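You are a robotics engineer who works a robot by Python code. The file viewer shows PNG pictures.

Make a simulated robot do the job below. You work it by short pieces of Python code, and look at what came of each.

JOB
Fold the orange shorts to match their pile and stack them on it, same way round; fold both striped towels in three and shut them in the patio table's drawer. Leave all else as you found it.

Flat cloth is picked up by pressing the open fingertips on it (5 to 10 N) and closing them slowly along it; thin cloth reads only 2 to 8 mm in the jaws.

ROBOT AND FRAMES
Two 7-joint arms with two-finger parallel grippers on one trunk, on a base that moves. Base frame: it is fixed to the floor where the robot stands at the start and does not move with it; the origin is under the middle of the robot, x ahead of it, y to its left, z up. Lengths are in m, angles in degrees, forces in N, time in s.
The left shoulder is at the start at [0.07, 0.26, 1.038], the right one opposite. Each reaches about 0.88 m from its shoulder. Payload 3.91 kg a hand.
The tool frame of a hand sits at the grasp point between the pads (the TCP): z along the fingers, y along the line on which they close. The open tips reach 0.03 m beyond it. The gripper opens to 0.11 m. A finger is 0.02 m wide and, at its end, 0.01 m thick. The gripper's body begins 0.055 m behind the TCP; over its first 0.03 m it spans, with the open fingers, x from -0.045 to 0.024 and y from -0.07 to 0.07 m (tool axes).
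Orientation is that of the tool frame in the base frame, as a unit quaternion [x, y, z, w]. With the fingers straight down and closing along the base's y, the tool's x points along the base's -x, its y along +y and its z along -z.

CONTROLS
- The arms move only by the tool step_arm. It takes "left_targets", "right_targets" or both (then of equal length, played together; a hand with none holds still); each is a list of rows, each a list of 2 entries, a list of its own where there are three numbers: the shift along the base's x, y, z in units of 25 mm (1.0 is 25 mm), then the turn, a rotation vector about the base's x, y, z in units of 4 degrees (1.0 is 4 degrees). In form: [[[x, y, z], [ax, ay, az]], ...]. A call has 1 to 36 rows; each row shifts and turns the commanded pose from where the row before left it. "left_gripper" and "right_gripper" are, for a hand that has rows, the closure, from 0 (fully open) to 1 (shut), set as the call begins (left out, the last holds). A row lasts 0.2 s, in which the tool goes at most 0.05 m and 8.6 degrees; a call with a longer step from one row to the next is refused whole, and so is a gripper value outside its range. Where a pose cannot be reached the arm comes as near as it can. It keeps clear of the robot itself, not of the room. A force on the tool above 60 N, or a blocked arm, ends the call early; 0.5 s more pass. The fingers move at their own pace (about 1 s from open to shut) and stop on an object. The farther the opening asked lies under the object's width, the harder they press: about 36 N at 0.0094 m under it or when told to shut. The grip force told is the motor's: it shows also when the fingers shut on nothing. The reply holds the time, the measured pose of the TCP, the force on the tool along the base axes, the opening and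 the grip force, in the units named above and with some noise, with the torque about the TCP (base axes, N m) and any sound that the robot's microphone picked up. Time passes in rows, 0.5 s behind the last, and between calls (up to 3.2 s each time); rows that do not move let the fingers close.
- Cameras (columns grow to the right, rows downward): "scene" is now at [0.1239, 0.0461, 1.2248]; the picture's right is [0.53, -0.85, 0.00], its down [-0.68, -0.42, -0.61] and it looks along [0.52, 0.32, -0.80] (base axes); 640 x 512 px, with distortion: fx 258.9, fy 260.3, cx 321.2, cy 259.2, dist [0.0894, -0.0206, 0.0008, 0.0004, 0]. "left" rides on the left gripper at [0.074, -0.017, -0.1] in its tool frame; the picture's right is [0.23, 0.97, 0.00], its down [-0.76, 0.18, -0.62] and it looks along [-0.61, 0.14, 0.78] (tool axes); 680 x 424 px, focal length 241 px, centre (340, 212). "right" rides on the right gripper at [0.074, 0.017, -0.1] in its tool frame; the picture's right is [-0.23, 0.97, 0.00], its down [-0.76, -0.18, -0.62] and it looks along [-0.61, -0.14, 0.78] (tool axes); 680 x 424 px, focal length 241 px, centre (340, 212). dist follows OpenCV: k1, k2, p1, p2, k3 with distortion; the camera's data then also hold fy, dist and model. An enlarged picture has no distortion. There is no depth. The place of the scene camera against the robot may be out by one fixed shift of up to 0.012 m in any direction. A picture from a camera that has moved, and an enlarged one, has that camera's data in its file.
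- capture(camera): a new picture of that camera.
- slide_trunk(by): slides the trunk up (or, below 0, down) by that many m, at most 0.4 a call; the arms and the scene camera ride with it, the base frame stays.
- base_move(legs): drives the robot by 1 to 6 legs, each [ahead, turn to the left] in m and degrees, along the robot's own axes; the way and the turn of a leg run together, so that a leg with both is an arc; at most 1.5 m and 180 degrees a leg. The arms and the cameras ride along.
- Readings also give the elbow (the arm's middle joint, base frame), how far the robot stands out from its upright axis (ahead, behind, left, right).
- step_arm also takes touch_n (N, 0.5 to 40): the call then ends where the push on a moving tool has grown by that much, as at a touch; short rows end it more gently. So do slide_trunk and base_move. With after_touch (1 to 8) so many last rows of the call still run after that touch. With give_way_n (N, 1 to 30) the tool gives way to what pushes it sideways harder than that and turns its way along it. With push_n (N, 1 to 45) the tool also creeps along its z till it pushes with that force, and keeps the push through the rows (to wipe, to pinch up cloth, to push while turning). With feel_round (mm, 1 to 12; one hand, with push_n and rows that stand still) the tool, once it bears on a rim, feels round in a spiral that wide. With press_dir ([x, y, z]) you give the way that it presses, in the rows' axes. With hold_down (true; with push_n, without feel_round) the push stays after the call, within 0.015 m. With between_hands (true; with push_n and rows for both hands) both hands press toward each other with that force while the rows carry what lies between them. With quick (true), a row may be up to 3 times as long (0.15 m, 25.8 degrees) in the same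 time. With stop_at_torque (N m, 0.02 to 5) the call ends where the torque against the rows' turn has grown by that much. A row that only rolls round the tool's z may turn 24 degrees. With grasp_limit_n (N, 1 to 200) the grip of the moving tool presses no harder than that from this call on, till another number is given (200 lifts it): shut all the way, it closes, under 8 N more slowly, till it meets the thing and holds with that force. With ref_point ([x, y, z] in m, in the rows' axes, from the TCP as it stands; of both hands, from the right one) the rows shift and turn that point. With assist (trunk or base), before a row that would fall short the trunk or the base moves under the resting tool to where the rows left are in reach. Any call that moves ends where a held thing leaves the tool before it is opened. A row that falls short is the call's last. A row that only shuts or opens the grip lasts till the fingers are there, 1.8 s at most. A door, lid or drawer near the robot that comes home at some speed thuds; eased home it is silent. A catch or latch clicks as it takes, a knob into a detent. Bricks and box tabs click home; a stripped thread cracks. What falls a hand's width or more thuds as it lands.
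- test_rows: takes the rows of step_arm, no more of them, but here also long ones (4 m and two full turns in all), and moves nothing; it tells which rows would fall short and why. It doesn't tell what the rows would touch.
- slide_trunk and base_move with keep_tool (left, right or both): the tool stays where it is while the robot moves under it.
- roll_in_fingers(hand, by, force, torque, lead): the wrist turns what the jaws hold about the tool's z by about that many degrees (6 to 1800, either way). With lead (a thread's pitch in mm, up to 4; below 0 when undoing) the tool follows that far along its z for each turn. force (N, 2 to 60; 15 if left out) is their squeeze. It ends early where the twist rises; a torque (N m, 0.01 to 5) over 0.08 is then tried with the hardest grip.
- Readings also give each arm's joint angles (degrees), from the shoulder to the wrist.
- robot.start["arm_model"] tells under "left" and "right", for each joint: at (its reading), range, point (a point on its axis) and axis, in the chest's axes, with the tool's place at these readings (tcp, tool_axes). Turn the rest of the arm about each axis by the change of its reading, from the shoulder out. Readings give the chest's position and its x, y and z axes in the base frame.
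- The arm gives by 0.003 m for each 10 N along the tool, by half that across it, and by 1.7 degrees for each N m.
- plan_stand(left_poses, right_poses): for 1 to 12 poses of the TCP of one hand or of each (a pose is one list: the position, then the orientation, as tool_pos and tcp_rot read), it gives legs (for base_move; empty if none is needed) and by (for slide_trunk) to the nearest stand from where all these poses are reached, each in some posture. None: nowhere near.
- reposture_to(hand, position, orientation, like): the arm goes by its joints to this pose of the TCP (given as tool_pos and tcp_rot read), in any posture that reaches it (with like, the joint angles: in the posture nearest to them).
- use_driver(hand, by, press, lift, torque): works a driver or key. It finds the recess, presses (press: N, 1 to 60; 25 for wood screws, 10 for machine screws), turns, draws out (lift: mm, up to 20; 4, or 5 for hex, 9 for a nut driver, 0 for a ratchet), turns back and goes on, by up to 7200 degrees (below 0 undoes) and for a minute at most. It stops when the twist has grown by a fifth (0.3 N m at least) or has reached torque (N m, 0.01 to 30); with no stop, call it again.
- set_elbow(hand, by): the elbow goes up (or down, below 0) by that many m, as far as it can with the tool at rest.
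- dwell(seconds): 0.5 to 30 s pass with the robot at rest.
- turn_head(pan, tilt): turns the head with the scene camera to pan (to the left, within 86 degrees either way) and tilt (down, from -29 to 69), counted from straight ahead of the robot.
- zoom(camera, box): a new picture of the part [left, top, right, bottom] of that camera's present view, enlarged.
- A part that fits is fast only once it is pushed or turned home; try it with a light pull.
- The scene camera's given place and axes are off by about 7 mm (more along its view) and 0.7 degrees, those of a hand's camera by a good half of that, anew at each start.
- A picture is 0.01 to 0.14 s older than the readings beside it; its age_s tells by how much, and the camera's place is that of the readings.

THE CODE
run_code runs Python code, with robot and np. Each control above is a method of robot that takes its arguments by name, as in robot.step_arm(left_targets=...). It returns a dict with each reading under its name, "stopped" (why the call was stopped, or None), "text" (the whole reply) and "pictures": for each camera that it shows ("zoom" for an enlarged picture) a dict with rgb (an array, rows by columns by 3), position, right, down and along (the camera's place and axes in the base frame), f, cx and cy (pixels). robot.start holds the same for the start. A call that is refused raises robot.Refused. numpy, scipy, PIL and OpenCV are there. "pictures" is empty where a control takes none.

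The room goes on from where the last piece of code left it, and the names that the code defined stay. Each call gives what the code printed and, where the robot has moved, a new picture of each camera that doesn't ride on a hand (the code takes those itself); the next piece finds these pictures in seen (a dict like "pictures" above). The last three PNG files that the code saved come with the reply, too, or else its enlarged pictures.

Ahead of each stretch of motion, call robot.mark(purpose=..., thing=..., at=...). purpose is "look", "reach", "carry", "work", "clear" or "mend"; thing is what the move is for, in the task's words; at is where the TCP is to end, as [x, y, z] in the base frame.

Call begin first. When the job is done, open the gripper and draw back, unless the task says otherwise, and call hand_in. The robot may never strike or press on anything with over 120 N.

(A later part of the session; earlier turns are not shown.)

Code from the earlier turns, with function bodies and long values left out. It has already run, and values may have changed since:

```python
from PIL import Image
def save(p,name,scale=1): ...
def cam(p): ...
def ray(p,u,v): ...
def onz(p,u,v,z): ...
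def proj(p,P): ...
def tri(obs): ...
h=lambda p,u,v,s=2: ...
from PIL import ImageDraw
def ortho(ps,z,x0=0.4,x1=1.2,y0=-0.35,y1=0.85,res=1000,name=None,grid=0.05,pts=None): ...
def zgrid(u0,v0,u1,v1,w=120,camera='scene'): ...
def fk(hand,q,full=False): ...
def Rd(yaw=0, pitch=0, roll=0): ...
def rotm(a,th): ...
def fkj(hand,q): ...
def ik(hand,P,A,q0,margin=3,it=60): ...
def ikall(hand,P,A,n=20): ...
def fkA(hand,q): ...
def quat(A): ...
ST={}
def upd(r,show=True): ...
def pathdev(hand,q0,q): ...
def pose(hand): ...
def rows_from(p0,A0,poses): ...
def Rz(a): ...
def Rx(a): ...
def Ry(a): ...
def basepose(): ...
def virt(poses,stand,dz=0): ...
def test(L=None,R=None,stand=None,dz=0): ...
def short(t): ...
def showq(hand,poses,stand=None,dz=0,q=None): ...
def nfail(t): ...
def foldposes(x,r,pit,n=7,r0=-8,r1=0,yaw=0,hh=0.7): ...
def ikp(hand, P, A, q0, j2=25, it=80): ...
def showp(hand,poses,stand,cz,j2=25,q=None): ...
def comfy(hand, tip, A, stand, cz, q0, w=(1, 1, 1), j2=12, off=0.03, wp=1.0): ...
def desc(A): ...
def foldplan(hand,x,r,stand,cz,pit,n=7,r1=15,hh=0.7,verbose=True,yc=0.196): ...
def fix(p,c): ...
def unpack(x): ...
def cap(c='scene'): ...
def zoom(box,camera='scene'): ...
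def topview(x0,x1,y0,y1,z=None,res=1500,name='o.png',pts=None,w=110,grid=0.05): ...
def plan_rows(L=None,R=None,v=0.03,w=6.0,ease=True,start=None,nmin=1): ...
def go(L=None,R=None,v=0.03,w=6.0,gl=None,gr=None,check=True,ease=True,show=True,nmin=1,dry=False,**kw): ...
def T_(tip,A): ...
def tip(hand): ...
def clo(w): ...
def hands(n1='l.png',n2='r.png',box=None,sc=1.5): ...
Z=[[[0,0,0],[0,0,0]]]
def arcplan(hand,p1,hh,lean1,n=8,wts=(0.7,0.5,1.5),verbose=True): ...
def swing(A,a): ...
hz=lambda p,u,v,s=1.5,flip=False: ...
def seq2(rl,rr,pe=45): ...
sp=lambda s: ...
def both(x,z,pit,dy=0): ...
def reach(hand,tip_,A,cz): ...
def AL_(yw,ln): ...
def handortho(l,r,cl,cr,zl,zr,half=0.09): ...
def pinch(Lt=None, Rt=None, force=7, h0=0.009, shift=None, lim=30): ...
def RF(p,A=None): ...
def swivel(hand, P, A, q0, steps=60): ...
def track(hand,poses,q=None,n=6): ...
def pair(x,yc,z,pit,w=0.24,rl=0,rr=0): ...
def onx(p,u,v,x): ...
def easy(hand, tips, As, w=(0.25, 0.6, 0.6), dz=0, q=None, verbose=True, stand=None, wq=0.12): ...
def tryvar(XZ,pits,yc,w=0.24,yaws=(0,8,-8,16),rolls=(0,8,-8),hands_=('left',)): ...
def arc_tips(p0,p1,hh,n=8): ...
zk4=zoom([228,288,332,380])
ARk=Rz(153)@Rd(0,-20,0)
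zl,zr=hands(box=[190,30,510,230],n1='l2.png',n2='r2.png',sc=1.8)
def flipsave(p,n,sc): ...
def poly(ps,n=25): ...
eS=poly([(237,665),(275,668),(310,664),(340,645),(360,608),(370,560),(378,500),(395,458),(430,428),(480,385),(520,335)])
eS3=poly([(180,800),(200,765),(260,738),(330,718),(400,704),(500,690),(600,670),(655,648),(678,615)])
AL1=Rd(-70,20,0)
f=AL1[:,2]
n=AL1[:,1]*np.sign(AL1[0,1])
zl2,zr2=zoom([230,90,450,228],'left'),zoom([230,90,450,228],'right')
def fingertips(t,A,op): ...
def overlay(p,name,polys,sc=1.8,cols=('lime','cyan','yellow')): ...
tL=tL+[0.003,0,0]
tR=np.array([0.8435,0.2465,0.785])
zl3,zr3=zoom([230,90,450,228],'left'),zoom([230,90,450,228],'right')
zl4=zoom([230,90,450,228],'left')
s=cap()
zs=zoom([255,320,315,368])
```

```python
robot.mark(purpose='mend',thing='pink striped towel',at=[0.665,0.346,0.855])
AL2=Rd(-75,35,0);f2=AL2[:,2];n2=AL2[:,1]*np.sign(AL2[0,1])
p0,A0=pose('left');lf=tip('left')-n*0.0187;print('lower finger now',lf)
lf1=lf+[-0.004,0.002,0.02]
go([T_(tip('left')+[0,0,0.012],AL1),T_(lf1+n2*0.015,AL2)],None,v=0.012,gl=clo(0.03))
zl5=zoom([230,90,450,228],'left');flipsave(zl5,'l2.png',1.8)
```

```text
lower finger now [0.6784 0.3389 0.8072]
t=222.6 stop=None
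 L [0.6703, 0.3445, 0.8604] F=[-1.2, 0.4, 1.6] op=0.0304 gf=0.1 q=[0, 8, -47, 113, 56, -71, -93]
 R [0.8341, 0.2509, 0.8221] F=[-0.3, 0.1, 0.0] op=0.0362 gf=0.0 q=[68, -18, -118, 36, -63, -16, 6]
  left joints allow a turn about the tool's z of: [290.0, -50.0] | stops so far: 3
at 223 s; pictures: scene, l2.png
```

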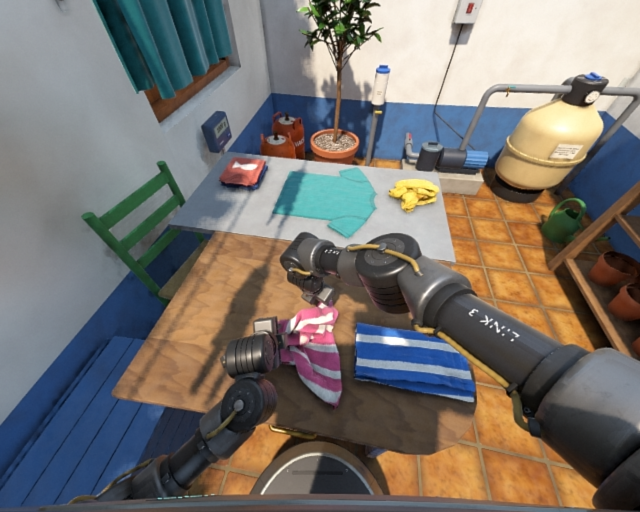

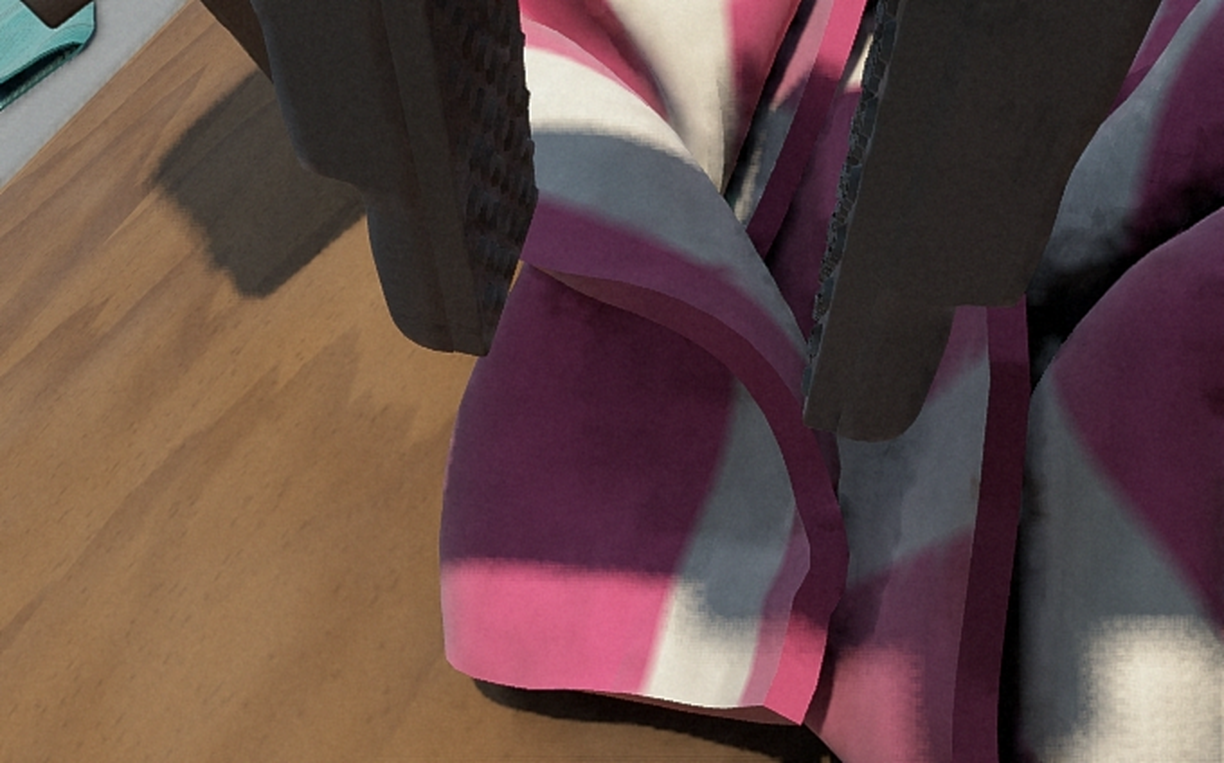

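```python
zs=zoom([255,315,315,363]);save(zs,'z2.png',1.5)
A_=pose('left')[1];t_=tip('left');print(t_,A_[:,2],n2)
for nm,(u,v) in dict(corner=(785,715),e1=(828,560),e2=(808,460),e3=(750,355),loop1=(978,700),loop2=(998,500),loop3=(1008,330)).items():
    print(nm,[onz(*hz(zl5,u,v,1.8,True),z).round(4).tolist() for z in(0.80,0.81,0.82,0.83)])
# vanishing lines of the finger faces
op=0.0304
overlay(zl5,'l2.png',[fingertips(t_+A_[:,2]*d,A_,op) for d in(0,0.015,0.03)])
```

```text
[0.6875 0.3445 0.8358] [ 0.5742 -0.001  -0.8187] [0.7912 0.2588 0.554 ]
corner [[0.6753, 0.366, 0.8], [0.6681, 0.3692, 0.81], [0.6609, 0.3725, 0.82], [0.6537, 0.3758, 0.83]]
e1 [[0.6782, 0.3484, 0.8], [0.6707, 0.3531, 0.81], [0.6633, 0.3578, 0.82], [0.6558, 0.3626, 0.83]]
e2 [[0.6867, 0.3364, 0.8], [0.6786, 0.3421, 0.81], [0.6704, 0.3478, 0.82], [0.6623, 0.3536, 0.83]]
e3 [[0.7033, 0.3221, 0.8], [0.6938, 0.329, 0.81], [0.6843, 0.3359, 0.82], [0.6747, 0.3428, 0.83]]
loop1 [[0.6558, 0.3589, 0.8], [0.6502, 0.3627, 0.81], [0.6446, 0.3666, 0.82], [0.639, 0.3704, 0.83]]
loop2 [[0.6612, 0.3373, 0.8], [0.6552, 0.343, 0.81], [0.6491, 0.3486, 0.82], [0.6431, 0.3543, 0.83]]
loop3 [[0.6678, 0.3146, 0.8], [0.6612, 0.3221, 0.81], [0.6546, 0.3297, 0.82], [0.648, 0.3372, 0.83]]
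at 223 s; pictures: z2.png, l2.png
```

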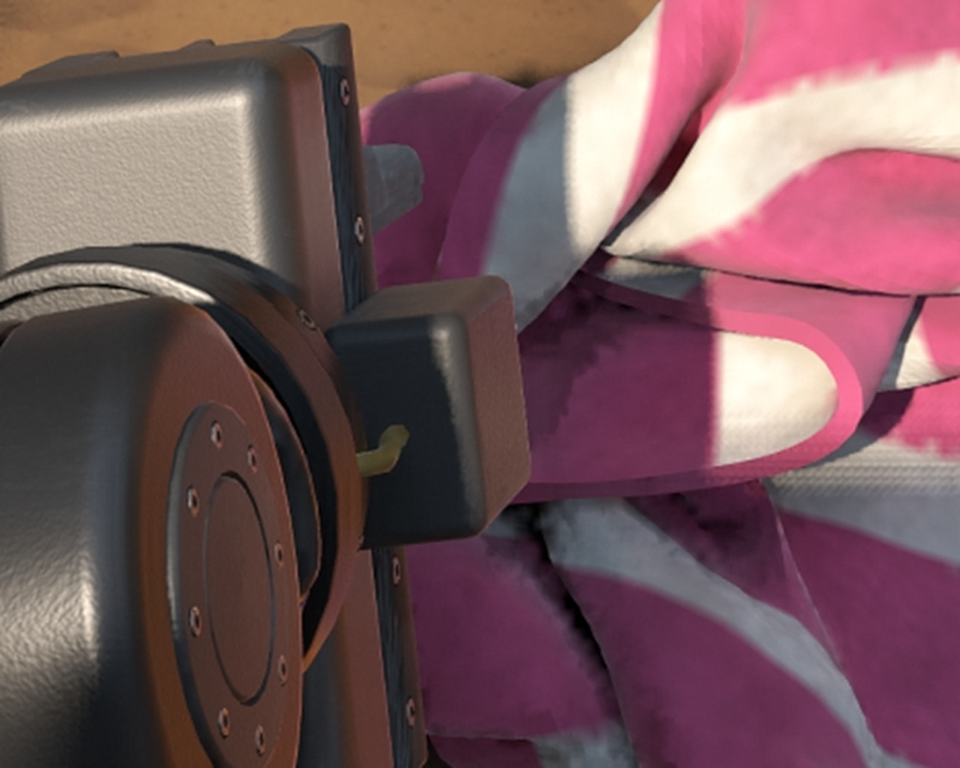

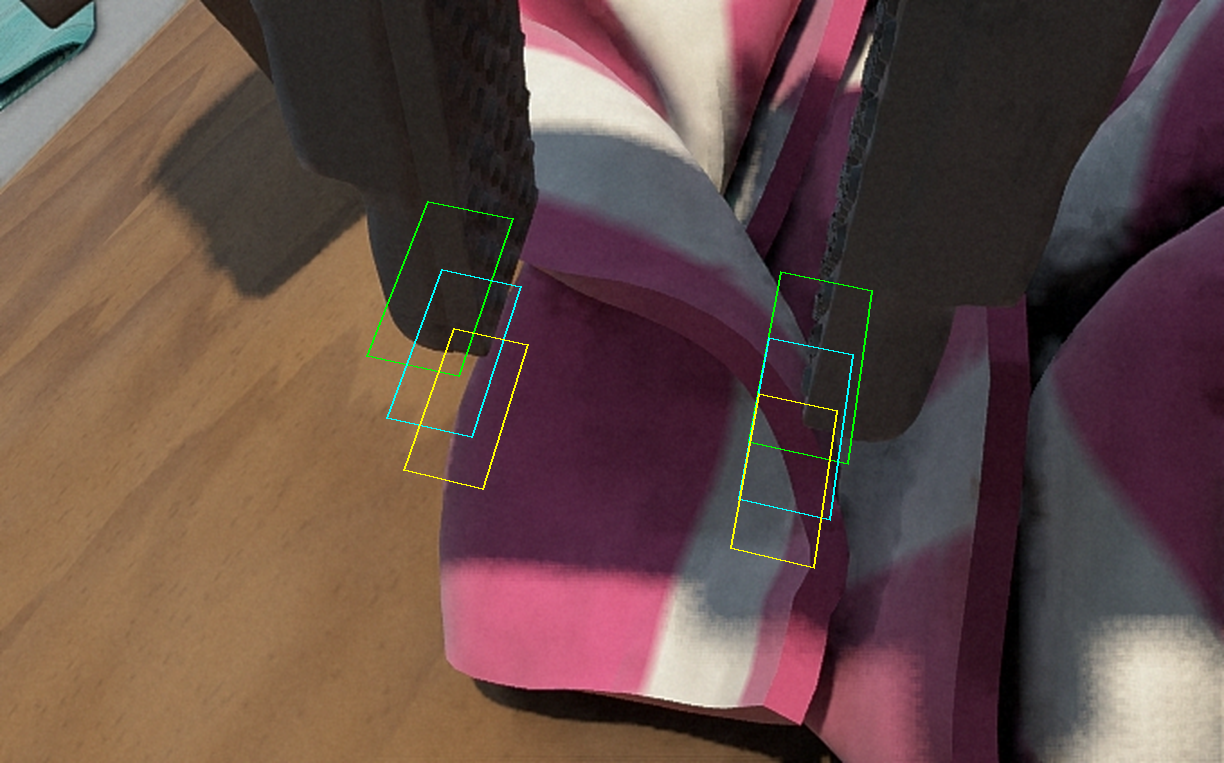

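```python
t0=tip('left');ta=t0-0.0115*n2+[0,0.006,0.001];tb=ta+0.012*f2;tc=tb+np.array([0.009,0.001,-0.008])
print(ta,tb,tc)
robot.mark(purpose='reach',thing='pink striped towel',at=(tc-0.03*f2).round(3).tolist())
go([T_(t0-0.008*n2+[0,0.004,0.003],AL2),T_(ta,AL2),T_(tb,AL2),T_(tc,AL2)],None,v=0.008)
zl6=zoom([230,90,450,228],'left');flipsave(zl6,'l2.png',1.8)
```

```text
[0.6784 0.3475 0.8305] [0.6853 0.3475 0.8206] [0.6943 0.3485 0.8126]
t=224.3 stop=None
 L [0.6768, 0.3485, 0.8363] F=[-1.6, 0.3, 1.4] op=0.0304 gf=0.1 q=[-3, 7, -40, 109, 39, -67, -84]
 R [0.8341, 0.2509, 0.8221] F=[-0.2, 0.1, -0.1] op=0.0362 gf=0.0 q=[68, -18, -118, 36, -63, -16, 6]
  left joints allow a turn about the tool's z of: [280.0, -40.0] | stops so far: 3
at 224 s; pictures: scene, l2.png
```

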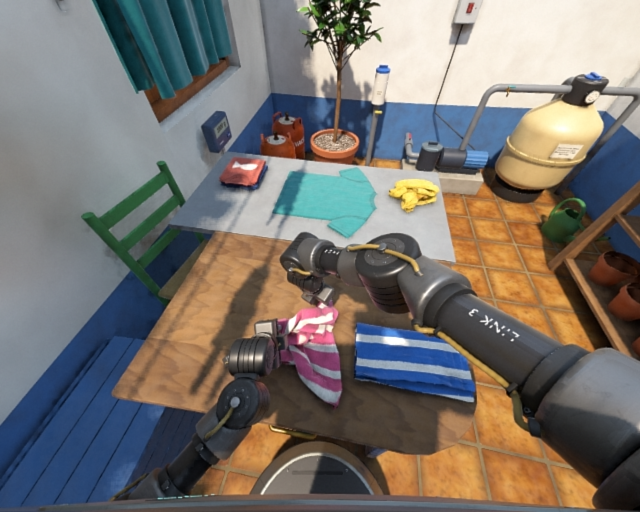

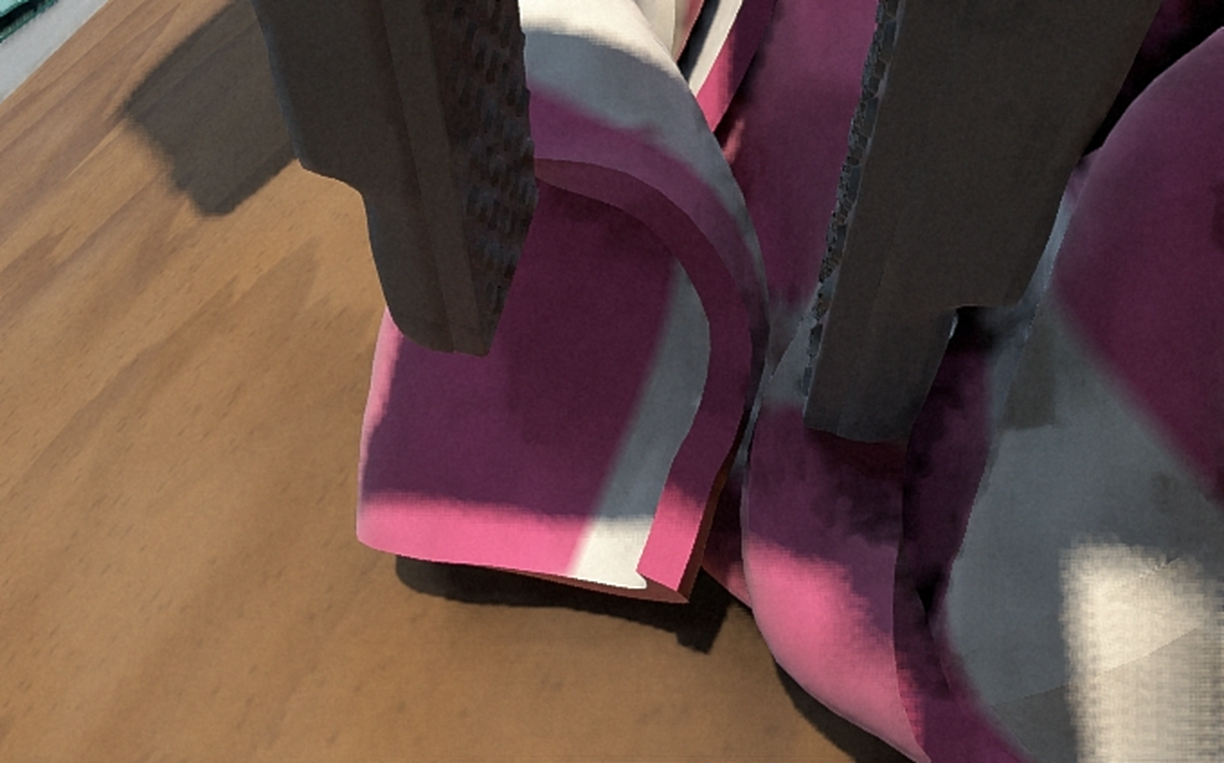

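```python
p_,A_=pose('left');t_=tip('left')
for nm,(u,v) in dict(corner=(662,585),e1=(705,440),e2=(730,350),e3=(700,250),e4=(600,178)).items():
    print(nm,[(onz(*hz(zl6,u,v,1.8,True),z).round(3).tolist(),(A_.T@(onz(*hz(zl6,u,v,1.8,True),z)-t_)).round(3).tolist()) for z in(0.805,0.815,0.825)])
print(tri([hz(zl6,358,538,1.8,True),hz(zl5,445,660,1.8,True)]),tri([hz(zl6,662,585,1.8,True),hz(zl5,785,715,1.8,True)]))
zs=zoom([255,315,315,363]);save(zs,'z2.png',1.5)
zq=zoom([270,110,410,197],'left');flipsave(zq,'l2.png',1.8)
```

```text
corner [([0.678, 0.372, 0.805], [0.027, -0.01, -0.003]), ([0.669, 0.376, 0.815], [0.031, -0.011, -0.017]), ([0.66, 0.38, 0.825], [0.036, -0.011, -0.03])]
e1 [([0.682, 0.357, 0.805], [0.012, -0.011, -0.001]), ([0.673, 0.363, 0.815], [0.018, -0.012, -0.015]), ([0.663, 0.368, 0.825], [0.024, -0.012, -0.029])]
e2 [([0.685, 0.346, 0.805], [0.0, -0.012, 0.0]), ([0.675, 0.353, 0.815], [0.008, -0.012, -0.014]), ([0.665, 0.36, 0.825], [0.015, -0.013, -0.027])]
e3 [([0.697, 0.332, 0.805], [-0.015, -0.006, 0.007]), ([0.686, 0.341, 0.815], [-0.006, -0.007, -0.007]), ([0.675, 0.349, 0.825], [0.003, -0.008, -0.022])]
e4 [([0.721, 0.321, 0.805], [-0.032, 0.011, 0.021]), ([0.708, 0.33, 0.815], [-0.021, 0.008, 0.005]), ([0.694, 0.34, 0.825], [-0.01, 0.005, -0.011])]
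(array([0.7158, 0.3764, 0.8089]), [0.0012, 0.0012]) (array([0.6567, 0.3781, 0.8275]), [0.0034, 0.0034])
at 224 s; pictures: z2.png, l2.png
```

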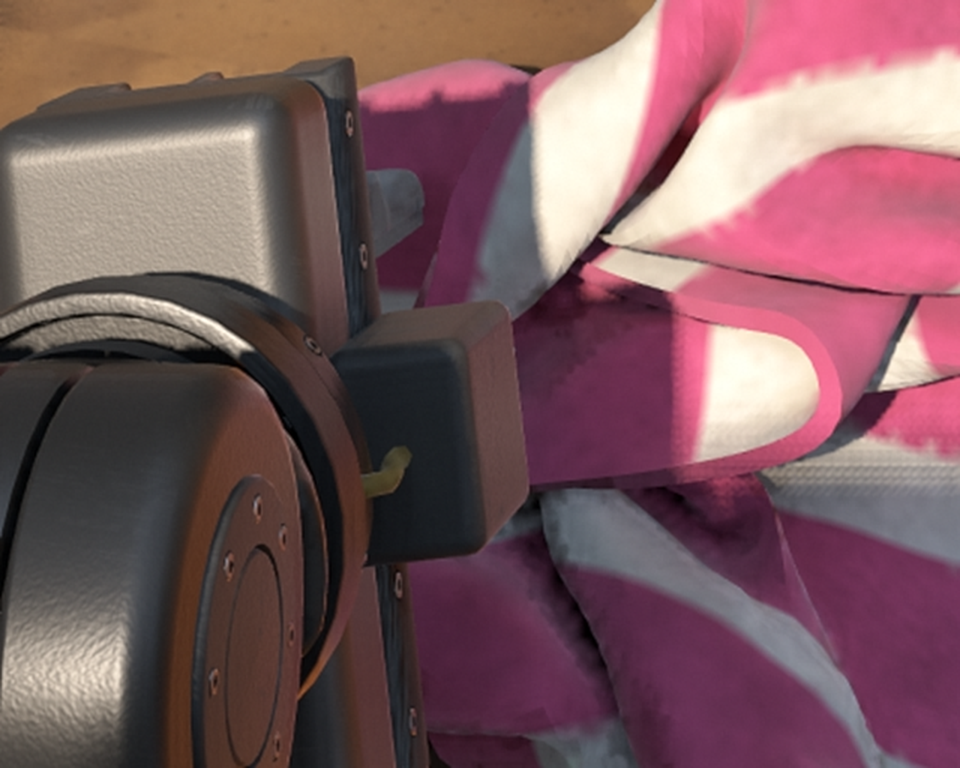

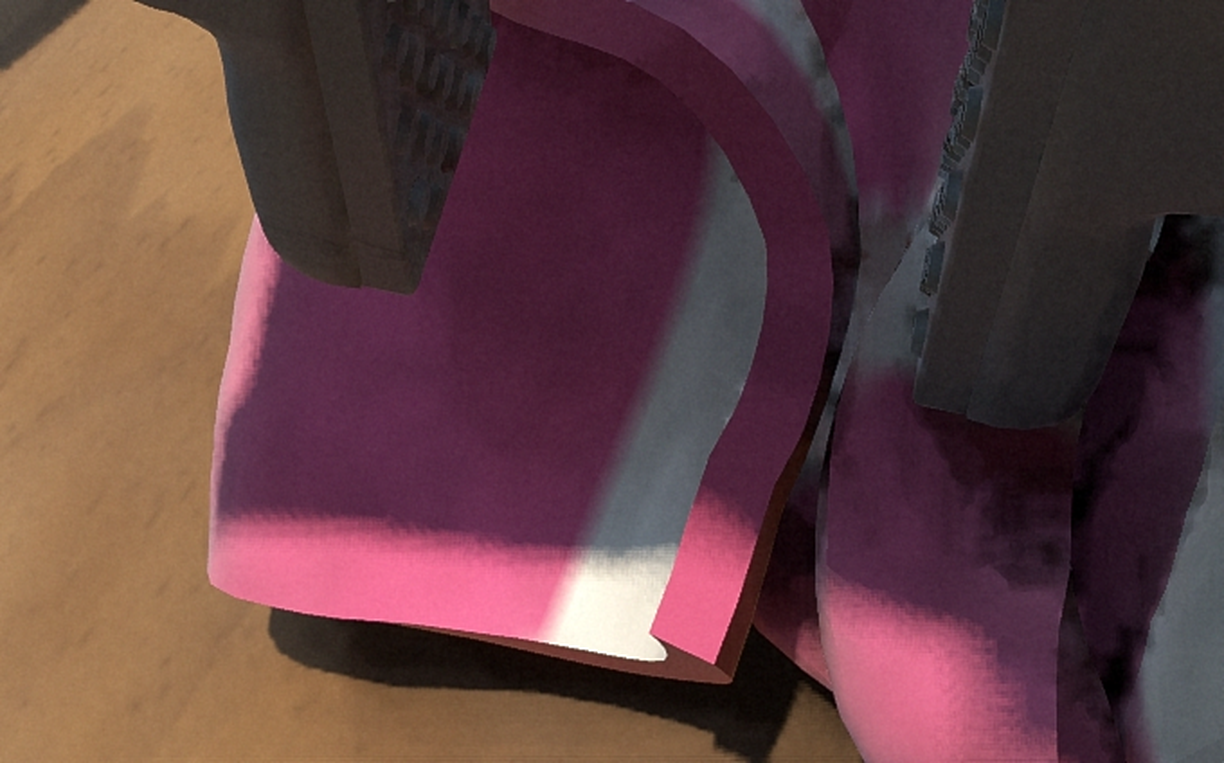

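```python
robot.mark(purpose='work',thing='pink striped towel',at=pose('left')[0].round(3).tolist())
d=(0.003*f2)/0.025
upd(robot.step_arm(left_targets=[[d.tolist(),[0,0,0]]]+Z*4,left_gripper=1,grasp_limit_n=30))
zl7=zoom([230,90,450,228],'left');flipsave(zl7,'l2.png',1.8)
upd(robot.step_arm(right_targets=Z*4,push_n=7,press_dir=[0,0,-1]),False);print(tip('right'),ST['right_force'])
upd(robot.step_arm(right_targets=Z*6,right_gripper=1,grasp_limit_n=30,push_n=7,press_dir=[0,0,-1]))
zr7=zoom([230,90,450,228],'right');flipsave(zr7,'r2.png',1.8)
```

```text
t=225.5 stop=None
 L [0.678, 0.3486, 0.8341] F=[-1.7, 0.1, 1.5] op=0.0025 gf=35.9 q=[-3, 7, -39, 108, 38, -66, -83]
 R [0.834, 0.251, 0.8222] F=[-0.3, 0.1, 0.0] op=0.0362 gf=0.0 q=[68, -18, -118, 36, -63, -16, 6]
  left joints allow a turn about the tool's z of: [280.0, -40.0] | stops so far: 3
[0.843  0.2466 0.7877] [-0.2, -0.1, 5.0]
t=229.4 stop=None
 L [0.6776, 0.3484, 0.8344] F=[-1.7, -0.1, 1.3] op=0.0025 gf=35.4 q=[-3, 7, -39, 108, 38, -66, -83]
 R [0.8347, 0.2508, 0.8184] F=[-0.6, -1.9, 7.3] op=0.0025 gf=36.3 q=[67, -18, -119, 34, -62, -16, 5]
  right joints allow a turn about the tool's z of: [290.0, -200.0] | stops so far: 3
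at 229 s; pictures: scene, l2.png, r2.png
```

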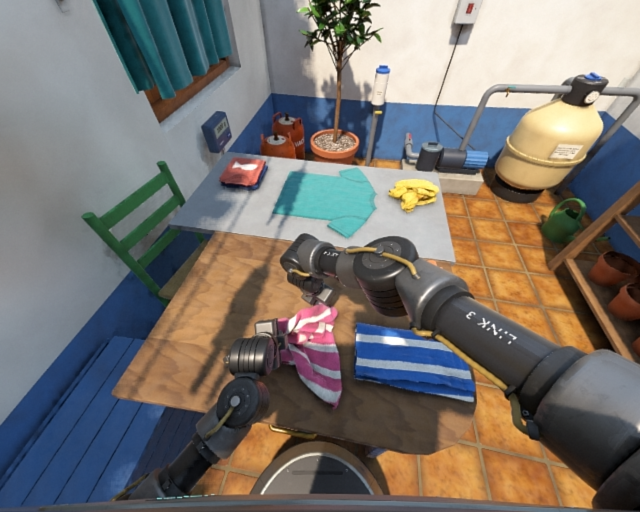

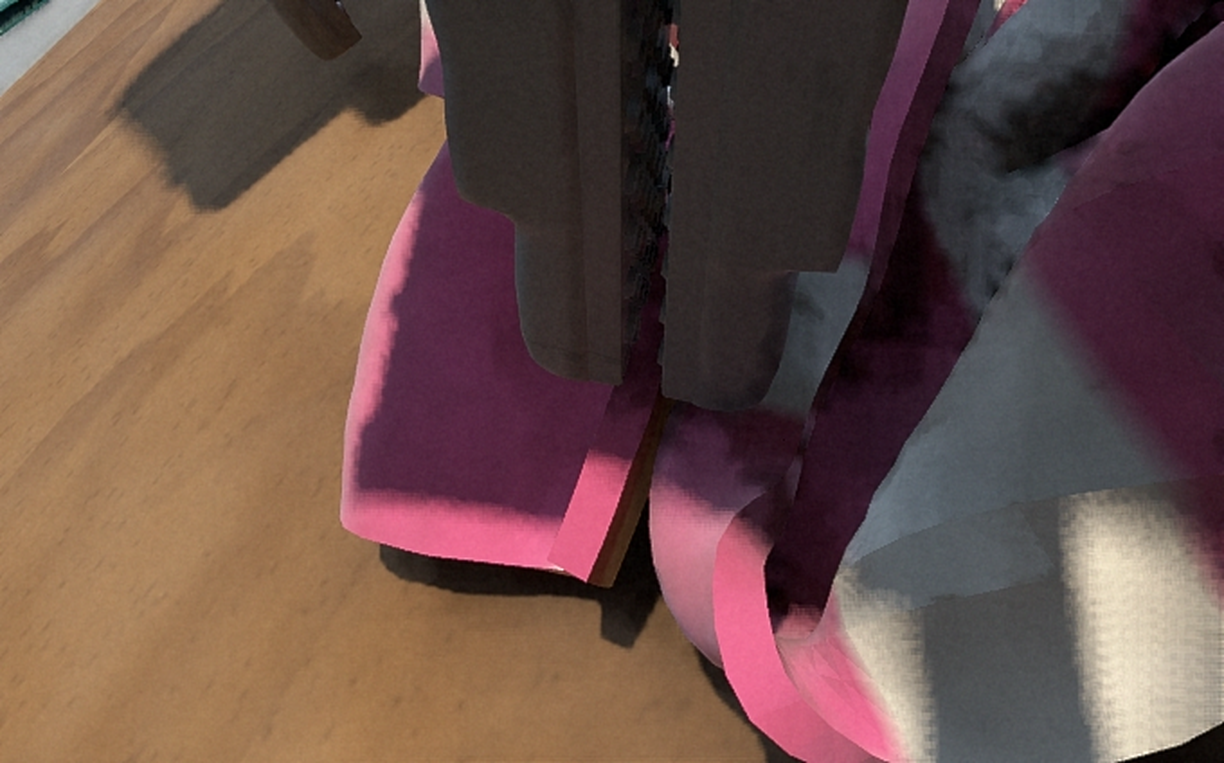

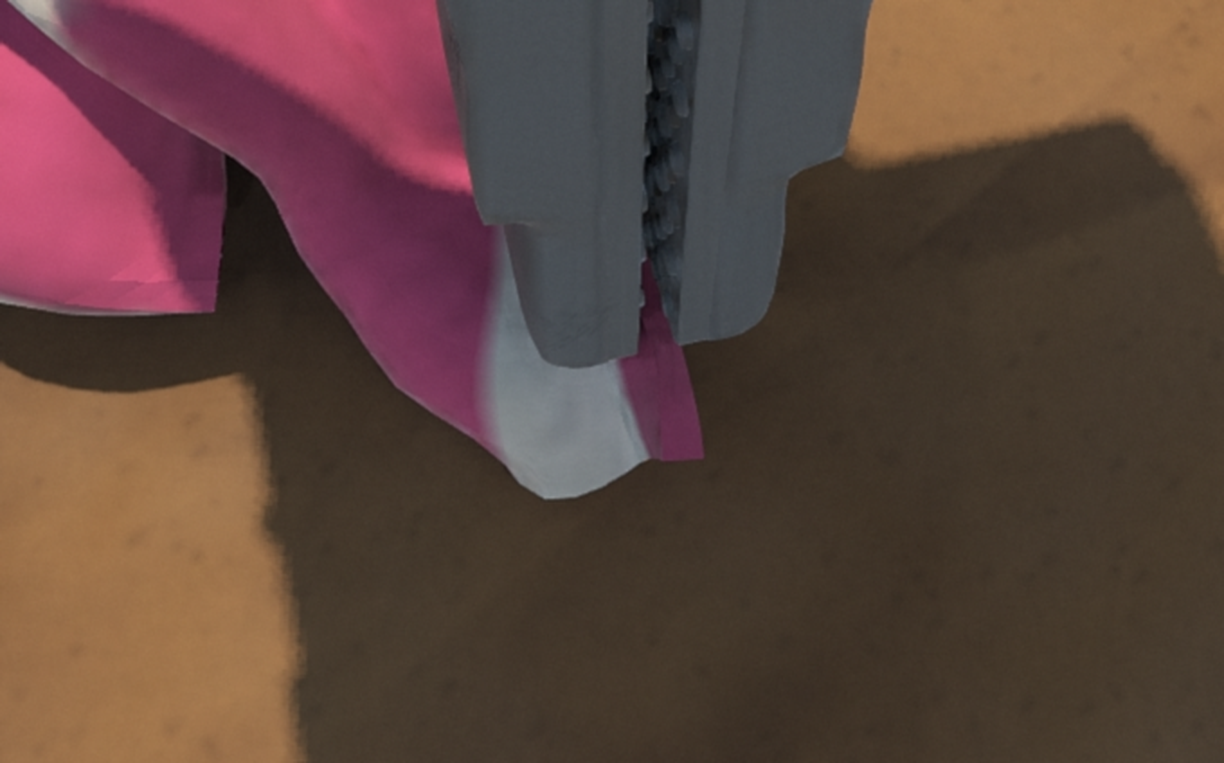

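```python
tl0,tr0=tip('left'),tip('right');Al0,Ar0=pose('left')[1],pose('right')[1]
print(tl0,tr0,desc(Al0),desc(Ar0))
TL=[tl0+[0,0,0.035],[0.735,0.385,0.92],[0.80,0.405,1.03],[0.88,0.41,1.15],[0.94,0.41,1.26],[0.97,0.41,1.33]]
TR=[tr0+[0,0,0.04],[0.835,0.215,0.91],[0.84,0.19,1.03],[0.89,0.19,1.15],[0.94,0.19,1.26],[0.97,0.19,1.33]]
AsL=[Al0,Rd(-85,40,0),Rd(-90,50,0),Rd(-90,62,0),Rd(-90,73,0),Rd(-90,80,0)]
AsR=[Ar0,Rd(125,25,10),Rd(100,45,5),Rd(90,62,0),Rd(90,73,0),Rd(90,80,0)]
PL=easy('left',TL,AsL);PR=easy('right',TR,AsR)
print(test(PL,PR))
for hnd,P in(('left',PL),('right',PR)):
    for q,e,el in track(hnd,P): print(hnd,q.round(0),np.round(e,3),el.round(2))
```

```text
[0.6948 0.3484 0.8098] [0.8438 0.2462 0.7902] lean x  35 y  -0 yaw  -72 ytilt  34 lean x  18 y  -9 yaw  153 ytilt   0
   l [0.695 0.348 0.845] [ -1.   9. -41. 114.  42. -71. -85.] 0.0 lean x  36 y  -2 yaw  -72 ytilt  34 [0.3  0.47 0.96]
   l [0.735 0.385 0.92 ] [  6.  15. -41. 122.  39. -77. -90.] 0.0 lean x  43 y  -1 yaw  -83 ytilt  42 [0.34 0.52 0.97]
   l [0.8   0.405 1.03 ] [ 18.  16. -39. 125.  37. -82. -92.] 0.0 lean x  53 y  -1 yaw  -90 ytilt  53 [0.41 0.54 0.99]
   l [0.88 0.41 1.15] [ 32.  10. -34. 120.  34. -82. -94.] 0.0 lean x  64 y   1 yaw  -90 ytilt  64 [0.5  0.52 1.03]
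   l [0.94 0.41 1.26] [ 43.   3. -28. 112.  30. -79. -96.] 0.0 lean x  73 y   2 yaw  -90 ytilt  73 [0.57 0.48 1.08]
   l [0.97 0.41 1.33] [ 49.  -2. -21. 106.  24. -76. -98.] 0.0 lean x  79 y   2 yaw  -90 ytilt  79 [0.6  0.45 1.11]
   r [0.844 0.246 0.83 ] [  70.   -4. -105.   61.  -62.  -30.    7.] 0.0 lean x  20 y   1 yaw  156 ytilt  -9 [0.71 0.03 1.2 ]
   r [0.835 0.215 0.91 ] [ 74.  10. -96.  87. -68. -34.  45.] 0.0 lean x  21 y   8 yaw  125 ytilt -22 [ 0.74 -0.06  1.23]
   r [0.84 0.19 1.03] [  99.    8. -113.  106.  -68.  -29.   95.] 0.0 lean x  31 y   6 yaw  101 ytilt -31 [ 0.75 -0.05  1.39]
   r [0.89 0.19 1.15] [ 119.   -2. -125.  108.  -68.  -29.  117.] 0.0 lean x  50 y   2 yaw   91 ytilt -50 [0.7  0.01 1.5 ]
   r [0.94 0.19 1.26] [ 128.   -3. -128.  105.  -68.  -33.  116.] 0.0 lean x  65 y   2 yaw   90 ytilt -65 [0.67 0.01 1.55]
   r [0.97 0.19 1.33] [ 131.   -3. -129.  100.  -68.  -38.  112.] 0.0 lean x  75 y   2 yaw   89 ytilt -75 [0.66 0.01 1.57]
every row is in reach
left [ -2.   8. -41. 114.  41. -71. -85.] 0.0 [0.3  0.47 0.96]
left [  6.  14. -41. 121.  42. -77. -92.] 0.0 [0.34 0.52 0.97]
left [ 19.  16. -41. 125.  41. -82. -94.] 0.0 [0.42 0.54 1.  ]
left [ 32.  11. -36. 119.  39. -82. -97.] 0.0 [0.5  0.52 1.03]
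left [  43.    2.  -28.  111.   34.  -79. -101.] 0.0 [0.57 0.48 1.08]
left [  49.   -4.  -20.  106.   28.  -75. -103.] 0.0 [0.6  0.44 1.11]
right [  74.   -6. -114.   63.  -58.  -24.   13.] 0.0 [0.71 0.04 1.22]
right [  77.   10. -100.   87.  -66.  -32.   47.] 0.0 [ 0.74 -0.06  1.25]
right [ 88.  11. -96. 104. -84. -35.  90.] 0.0 [ 0.75 -0.07  1.32]
right [ 108.    4. -110.  107.  -84.  -35.  113.] 0.0 [ 0.73 -0.02  1.45]
right [ 117.    3. -111.  103.  -84.  -41.  110.] 0.0 [ 0.71 -0.02  1.5 ]
right [ 121.    4. -112.   98.  -82.  -46.  106.] 0.0 [ 0.7  -0.03  1.52]
at 229 s; pictures: scene
```

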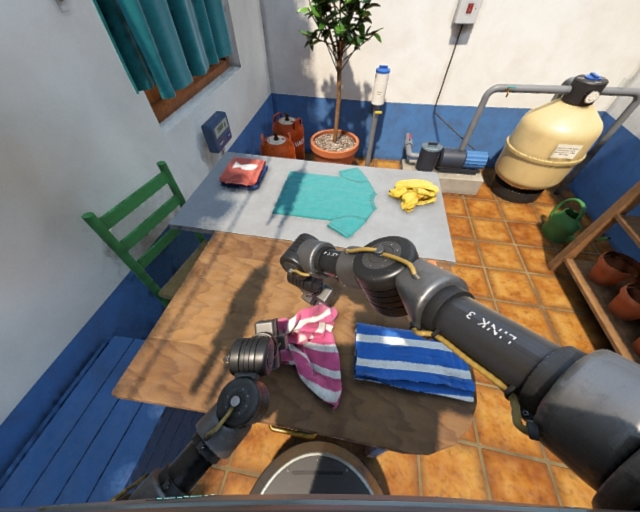

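```python
robot.mark(purpose='work',thing='pink striped towel',at=PL[1][0].round(3).tolist())
PR[0]=T_(TR[0],Ar0)
go(PL[:2],PR[:2],v=0.025,w=6)
l,r=hands('l.png','r.png',sc=1.5)
```

```text
t=232.2 stop=None
 L [0.7154, 0.3861, 0.9417] F=[-1.6, -0.2, 1.5] op=0.0025 gf=35.8 q=[5, 11, -40, 121, 49, -77, -101]
 R [0.8239, 0.2106, 0.9355] F=[-0.1, 0.1, -0.4] op=0.0022 gf=35.0 q=[75, 10, -98, 87, -66, -33, 46]
  left joints allow a turn about the tool's z of: [270.0, -60.0] | right joints allow a turn about the tool's z of: [140.0, -240.0] | stops so far: 3
at 232 s; pictures: scene, l.png, r.png
```

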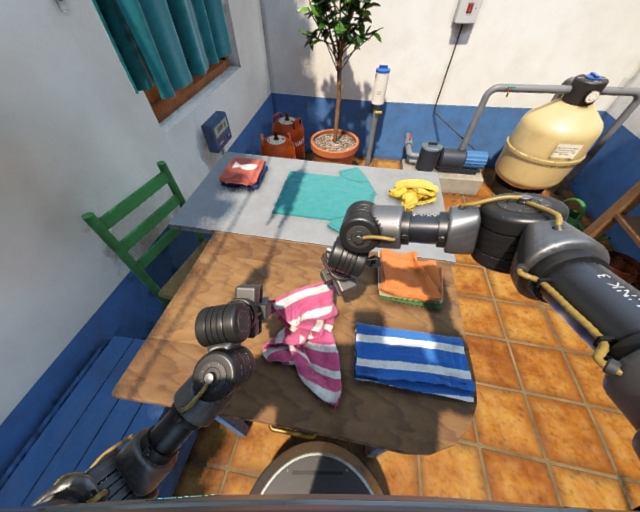

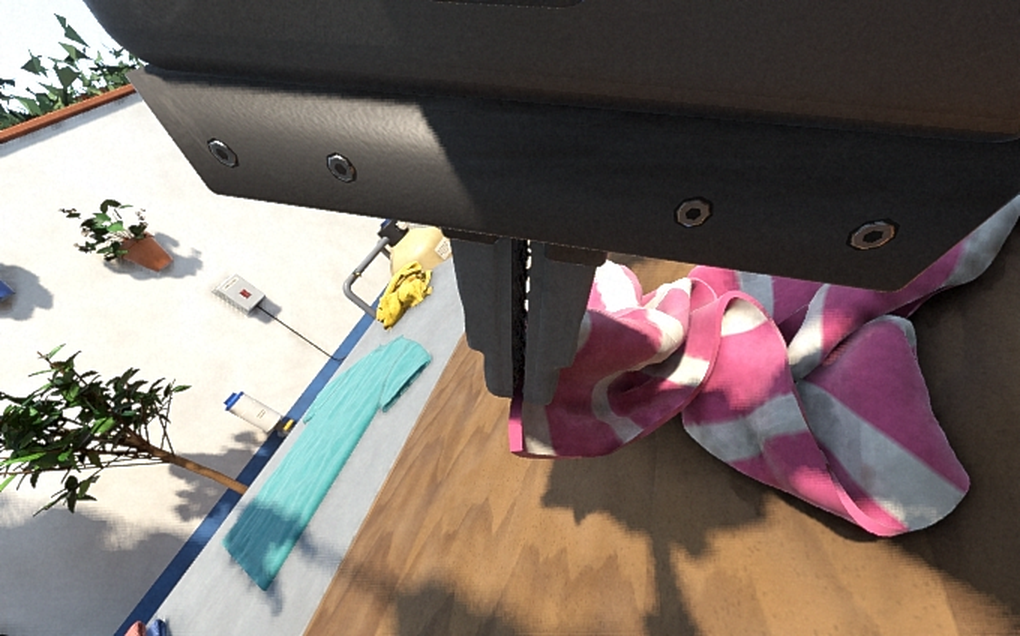

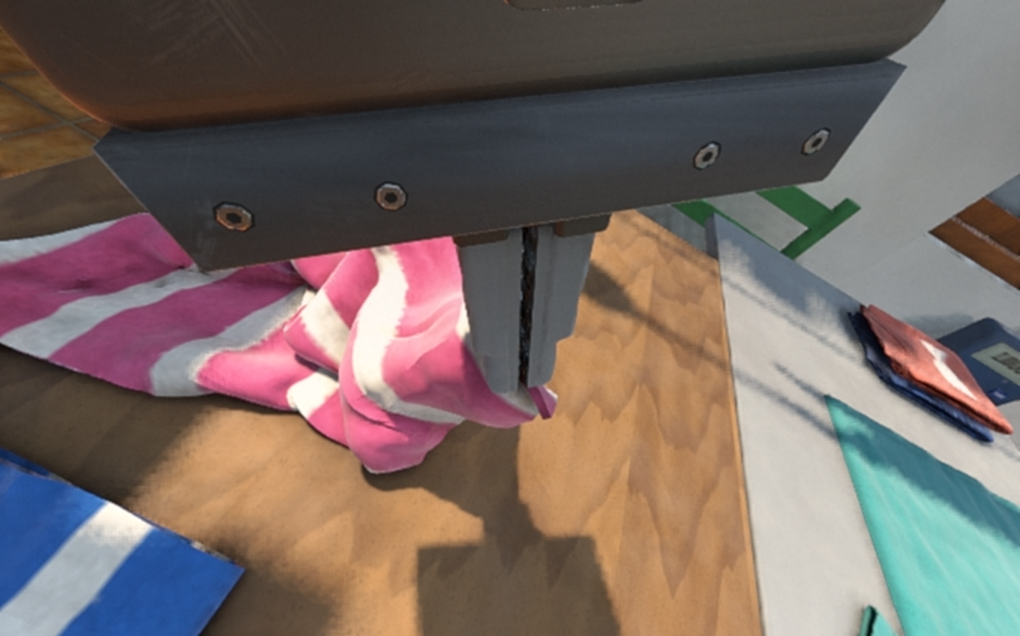

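```python
zs=zoom([250,262,360,350]);save(zs,'z2.png',1.8)
zr8=zoom([270,110,410,197],'right');flipsave(zr8,'r2.png',1.5)
print(tip('left'),tip('right'),np.linalg.norm(tip('left')-tip('right')))
```

```text
[0.7357 0.3855 0.9196] [0.8344 0.2151 0.9077] 0.19732360084931433
at 232 s; pictures: z2.png, r2.png
```

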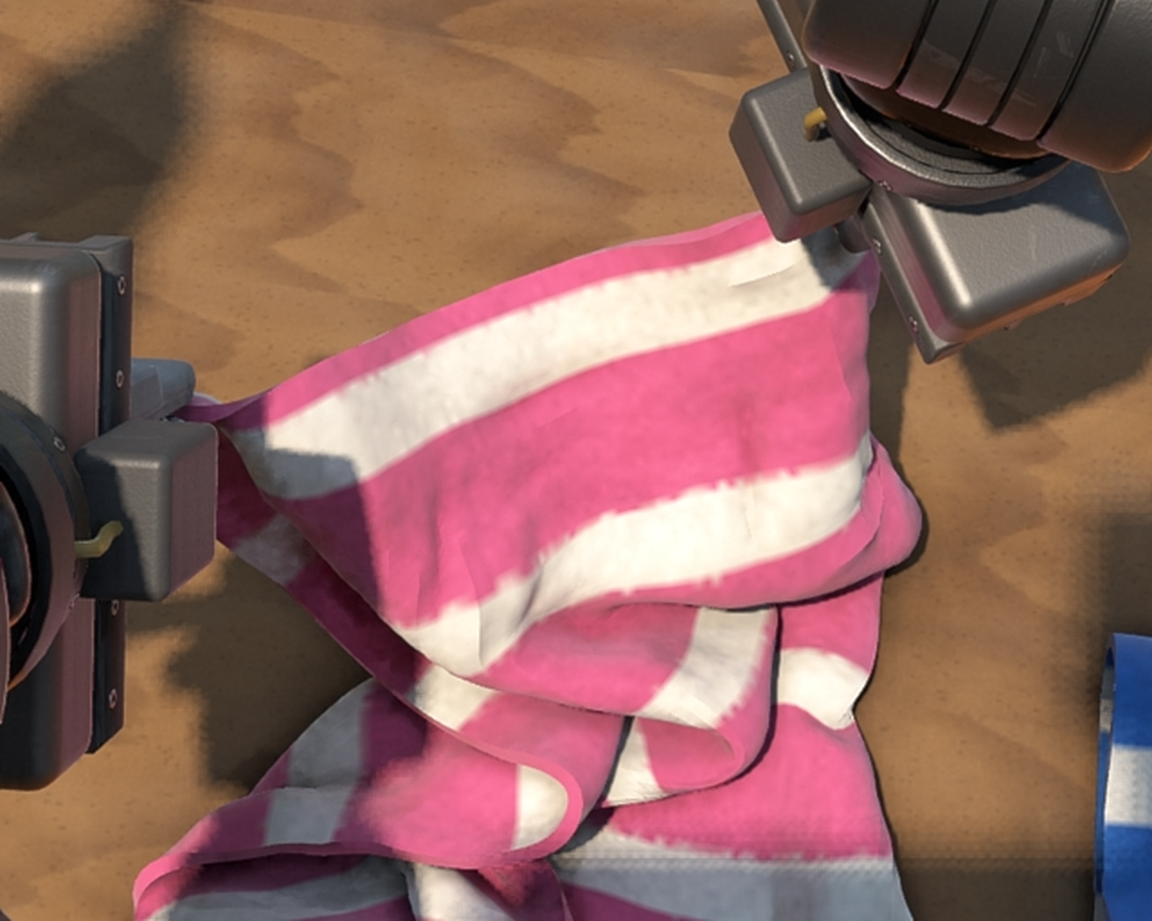

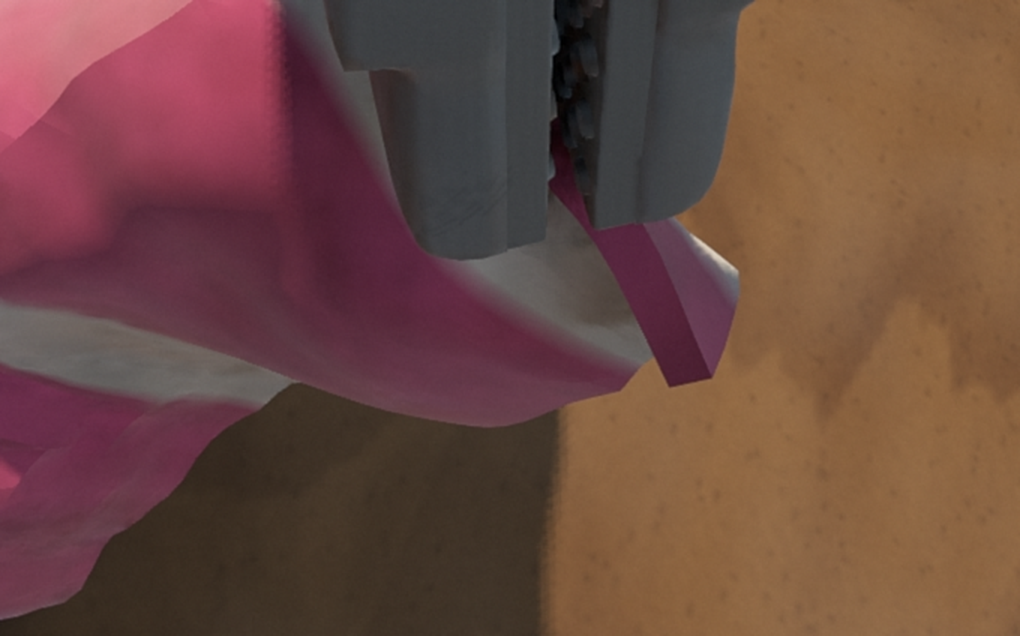

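```python
TL=[[0.80,0.395,1.03],[0.88,0.398,1.15],[0.93,0.398,1.24],[0.955,0.398,1.30]]
TR=[[0.84,0.201,1.03],[0.89,0.20,1.15],[0.93,0.20,1.24],[0.955,0.20,1.30]]
AsL=[Rd(-90,50,0),Rd(-90,62,0),Rd(-90,70,0),Rd(-90,76,0)]
AsR=[Rd(100,45,5),Rd(90,62,0),Rd(90,70,0),Rd(90,76,0)]
PL=easy('left',TL,AsL,verbose=False);PR=easy('right',TR,AsR,verbose=False)
robot.mark(purpose='work',thing='pink striped towel',at=PL[-1][0].round(3).tolist())
go(PL,PR,v=0.028,w=6)
print(ST['left_elbow'],ST['right_elbow'],ST['chest position'])
l,r=hands('l.png','r.png',sc=1.5);s=cap();save(s,'s.png',1.8)
```

```text
t=236.6 stop=None
 L [0.9261, 0.3974, 1.3081] F=[-2.4, 0.0, 1.1] op=0.0025 gf=35.4 q=[48, -1, -27, 108, 40, -80, -108]
 R [0.927, 0.1992, 1.3101] F=[0.0, 0.5, -0.7] op=0.0022 gf=35.0 q=[128, -2, -124, 101, -71, -35, 112]
  left joints allow a turn about the tool's z of: [250.0, -60.0] | right joints allow a turn about the tool's z of: [60.0, -140.0] | stops so far: 3
[0.594, 0.457, 1.108] [0.672, 0.004, 1.554] [0.2634, 0.1668, 1.3378]
at 238 s; pictures: scene, l.png, r.png, s.png
```

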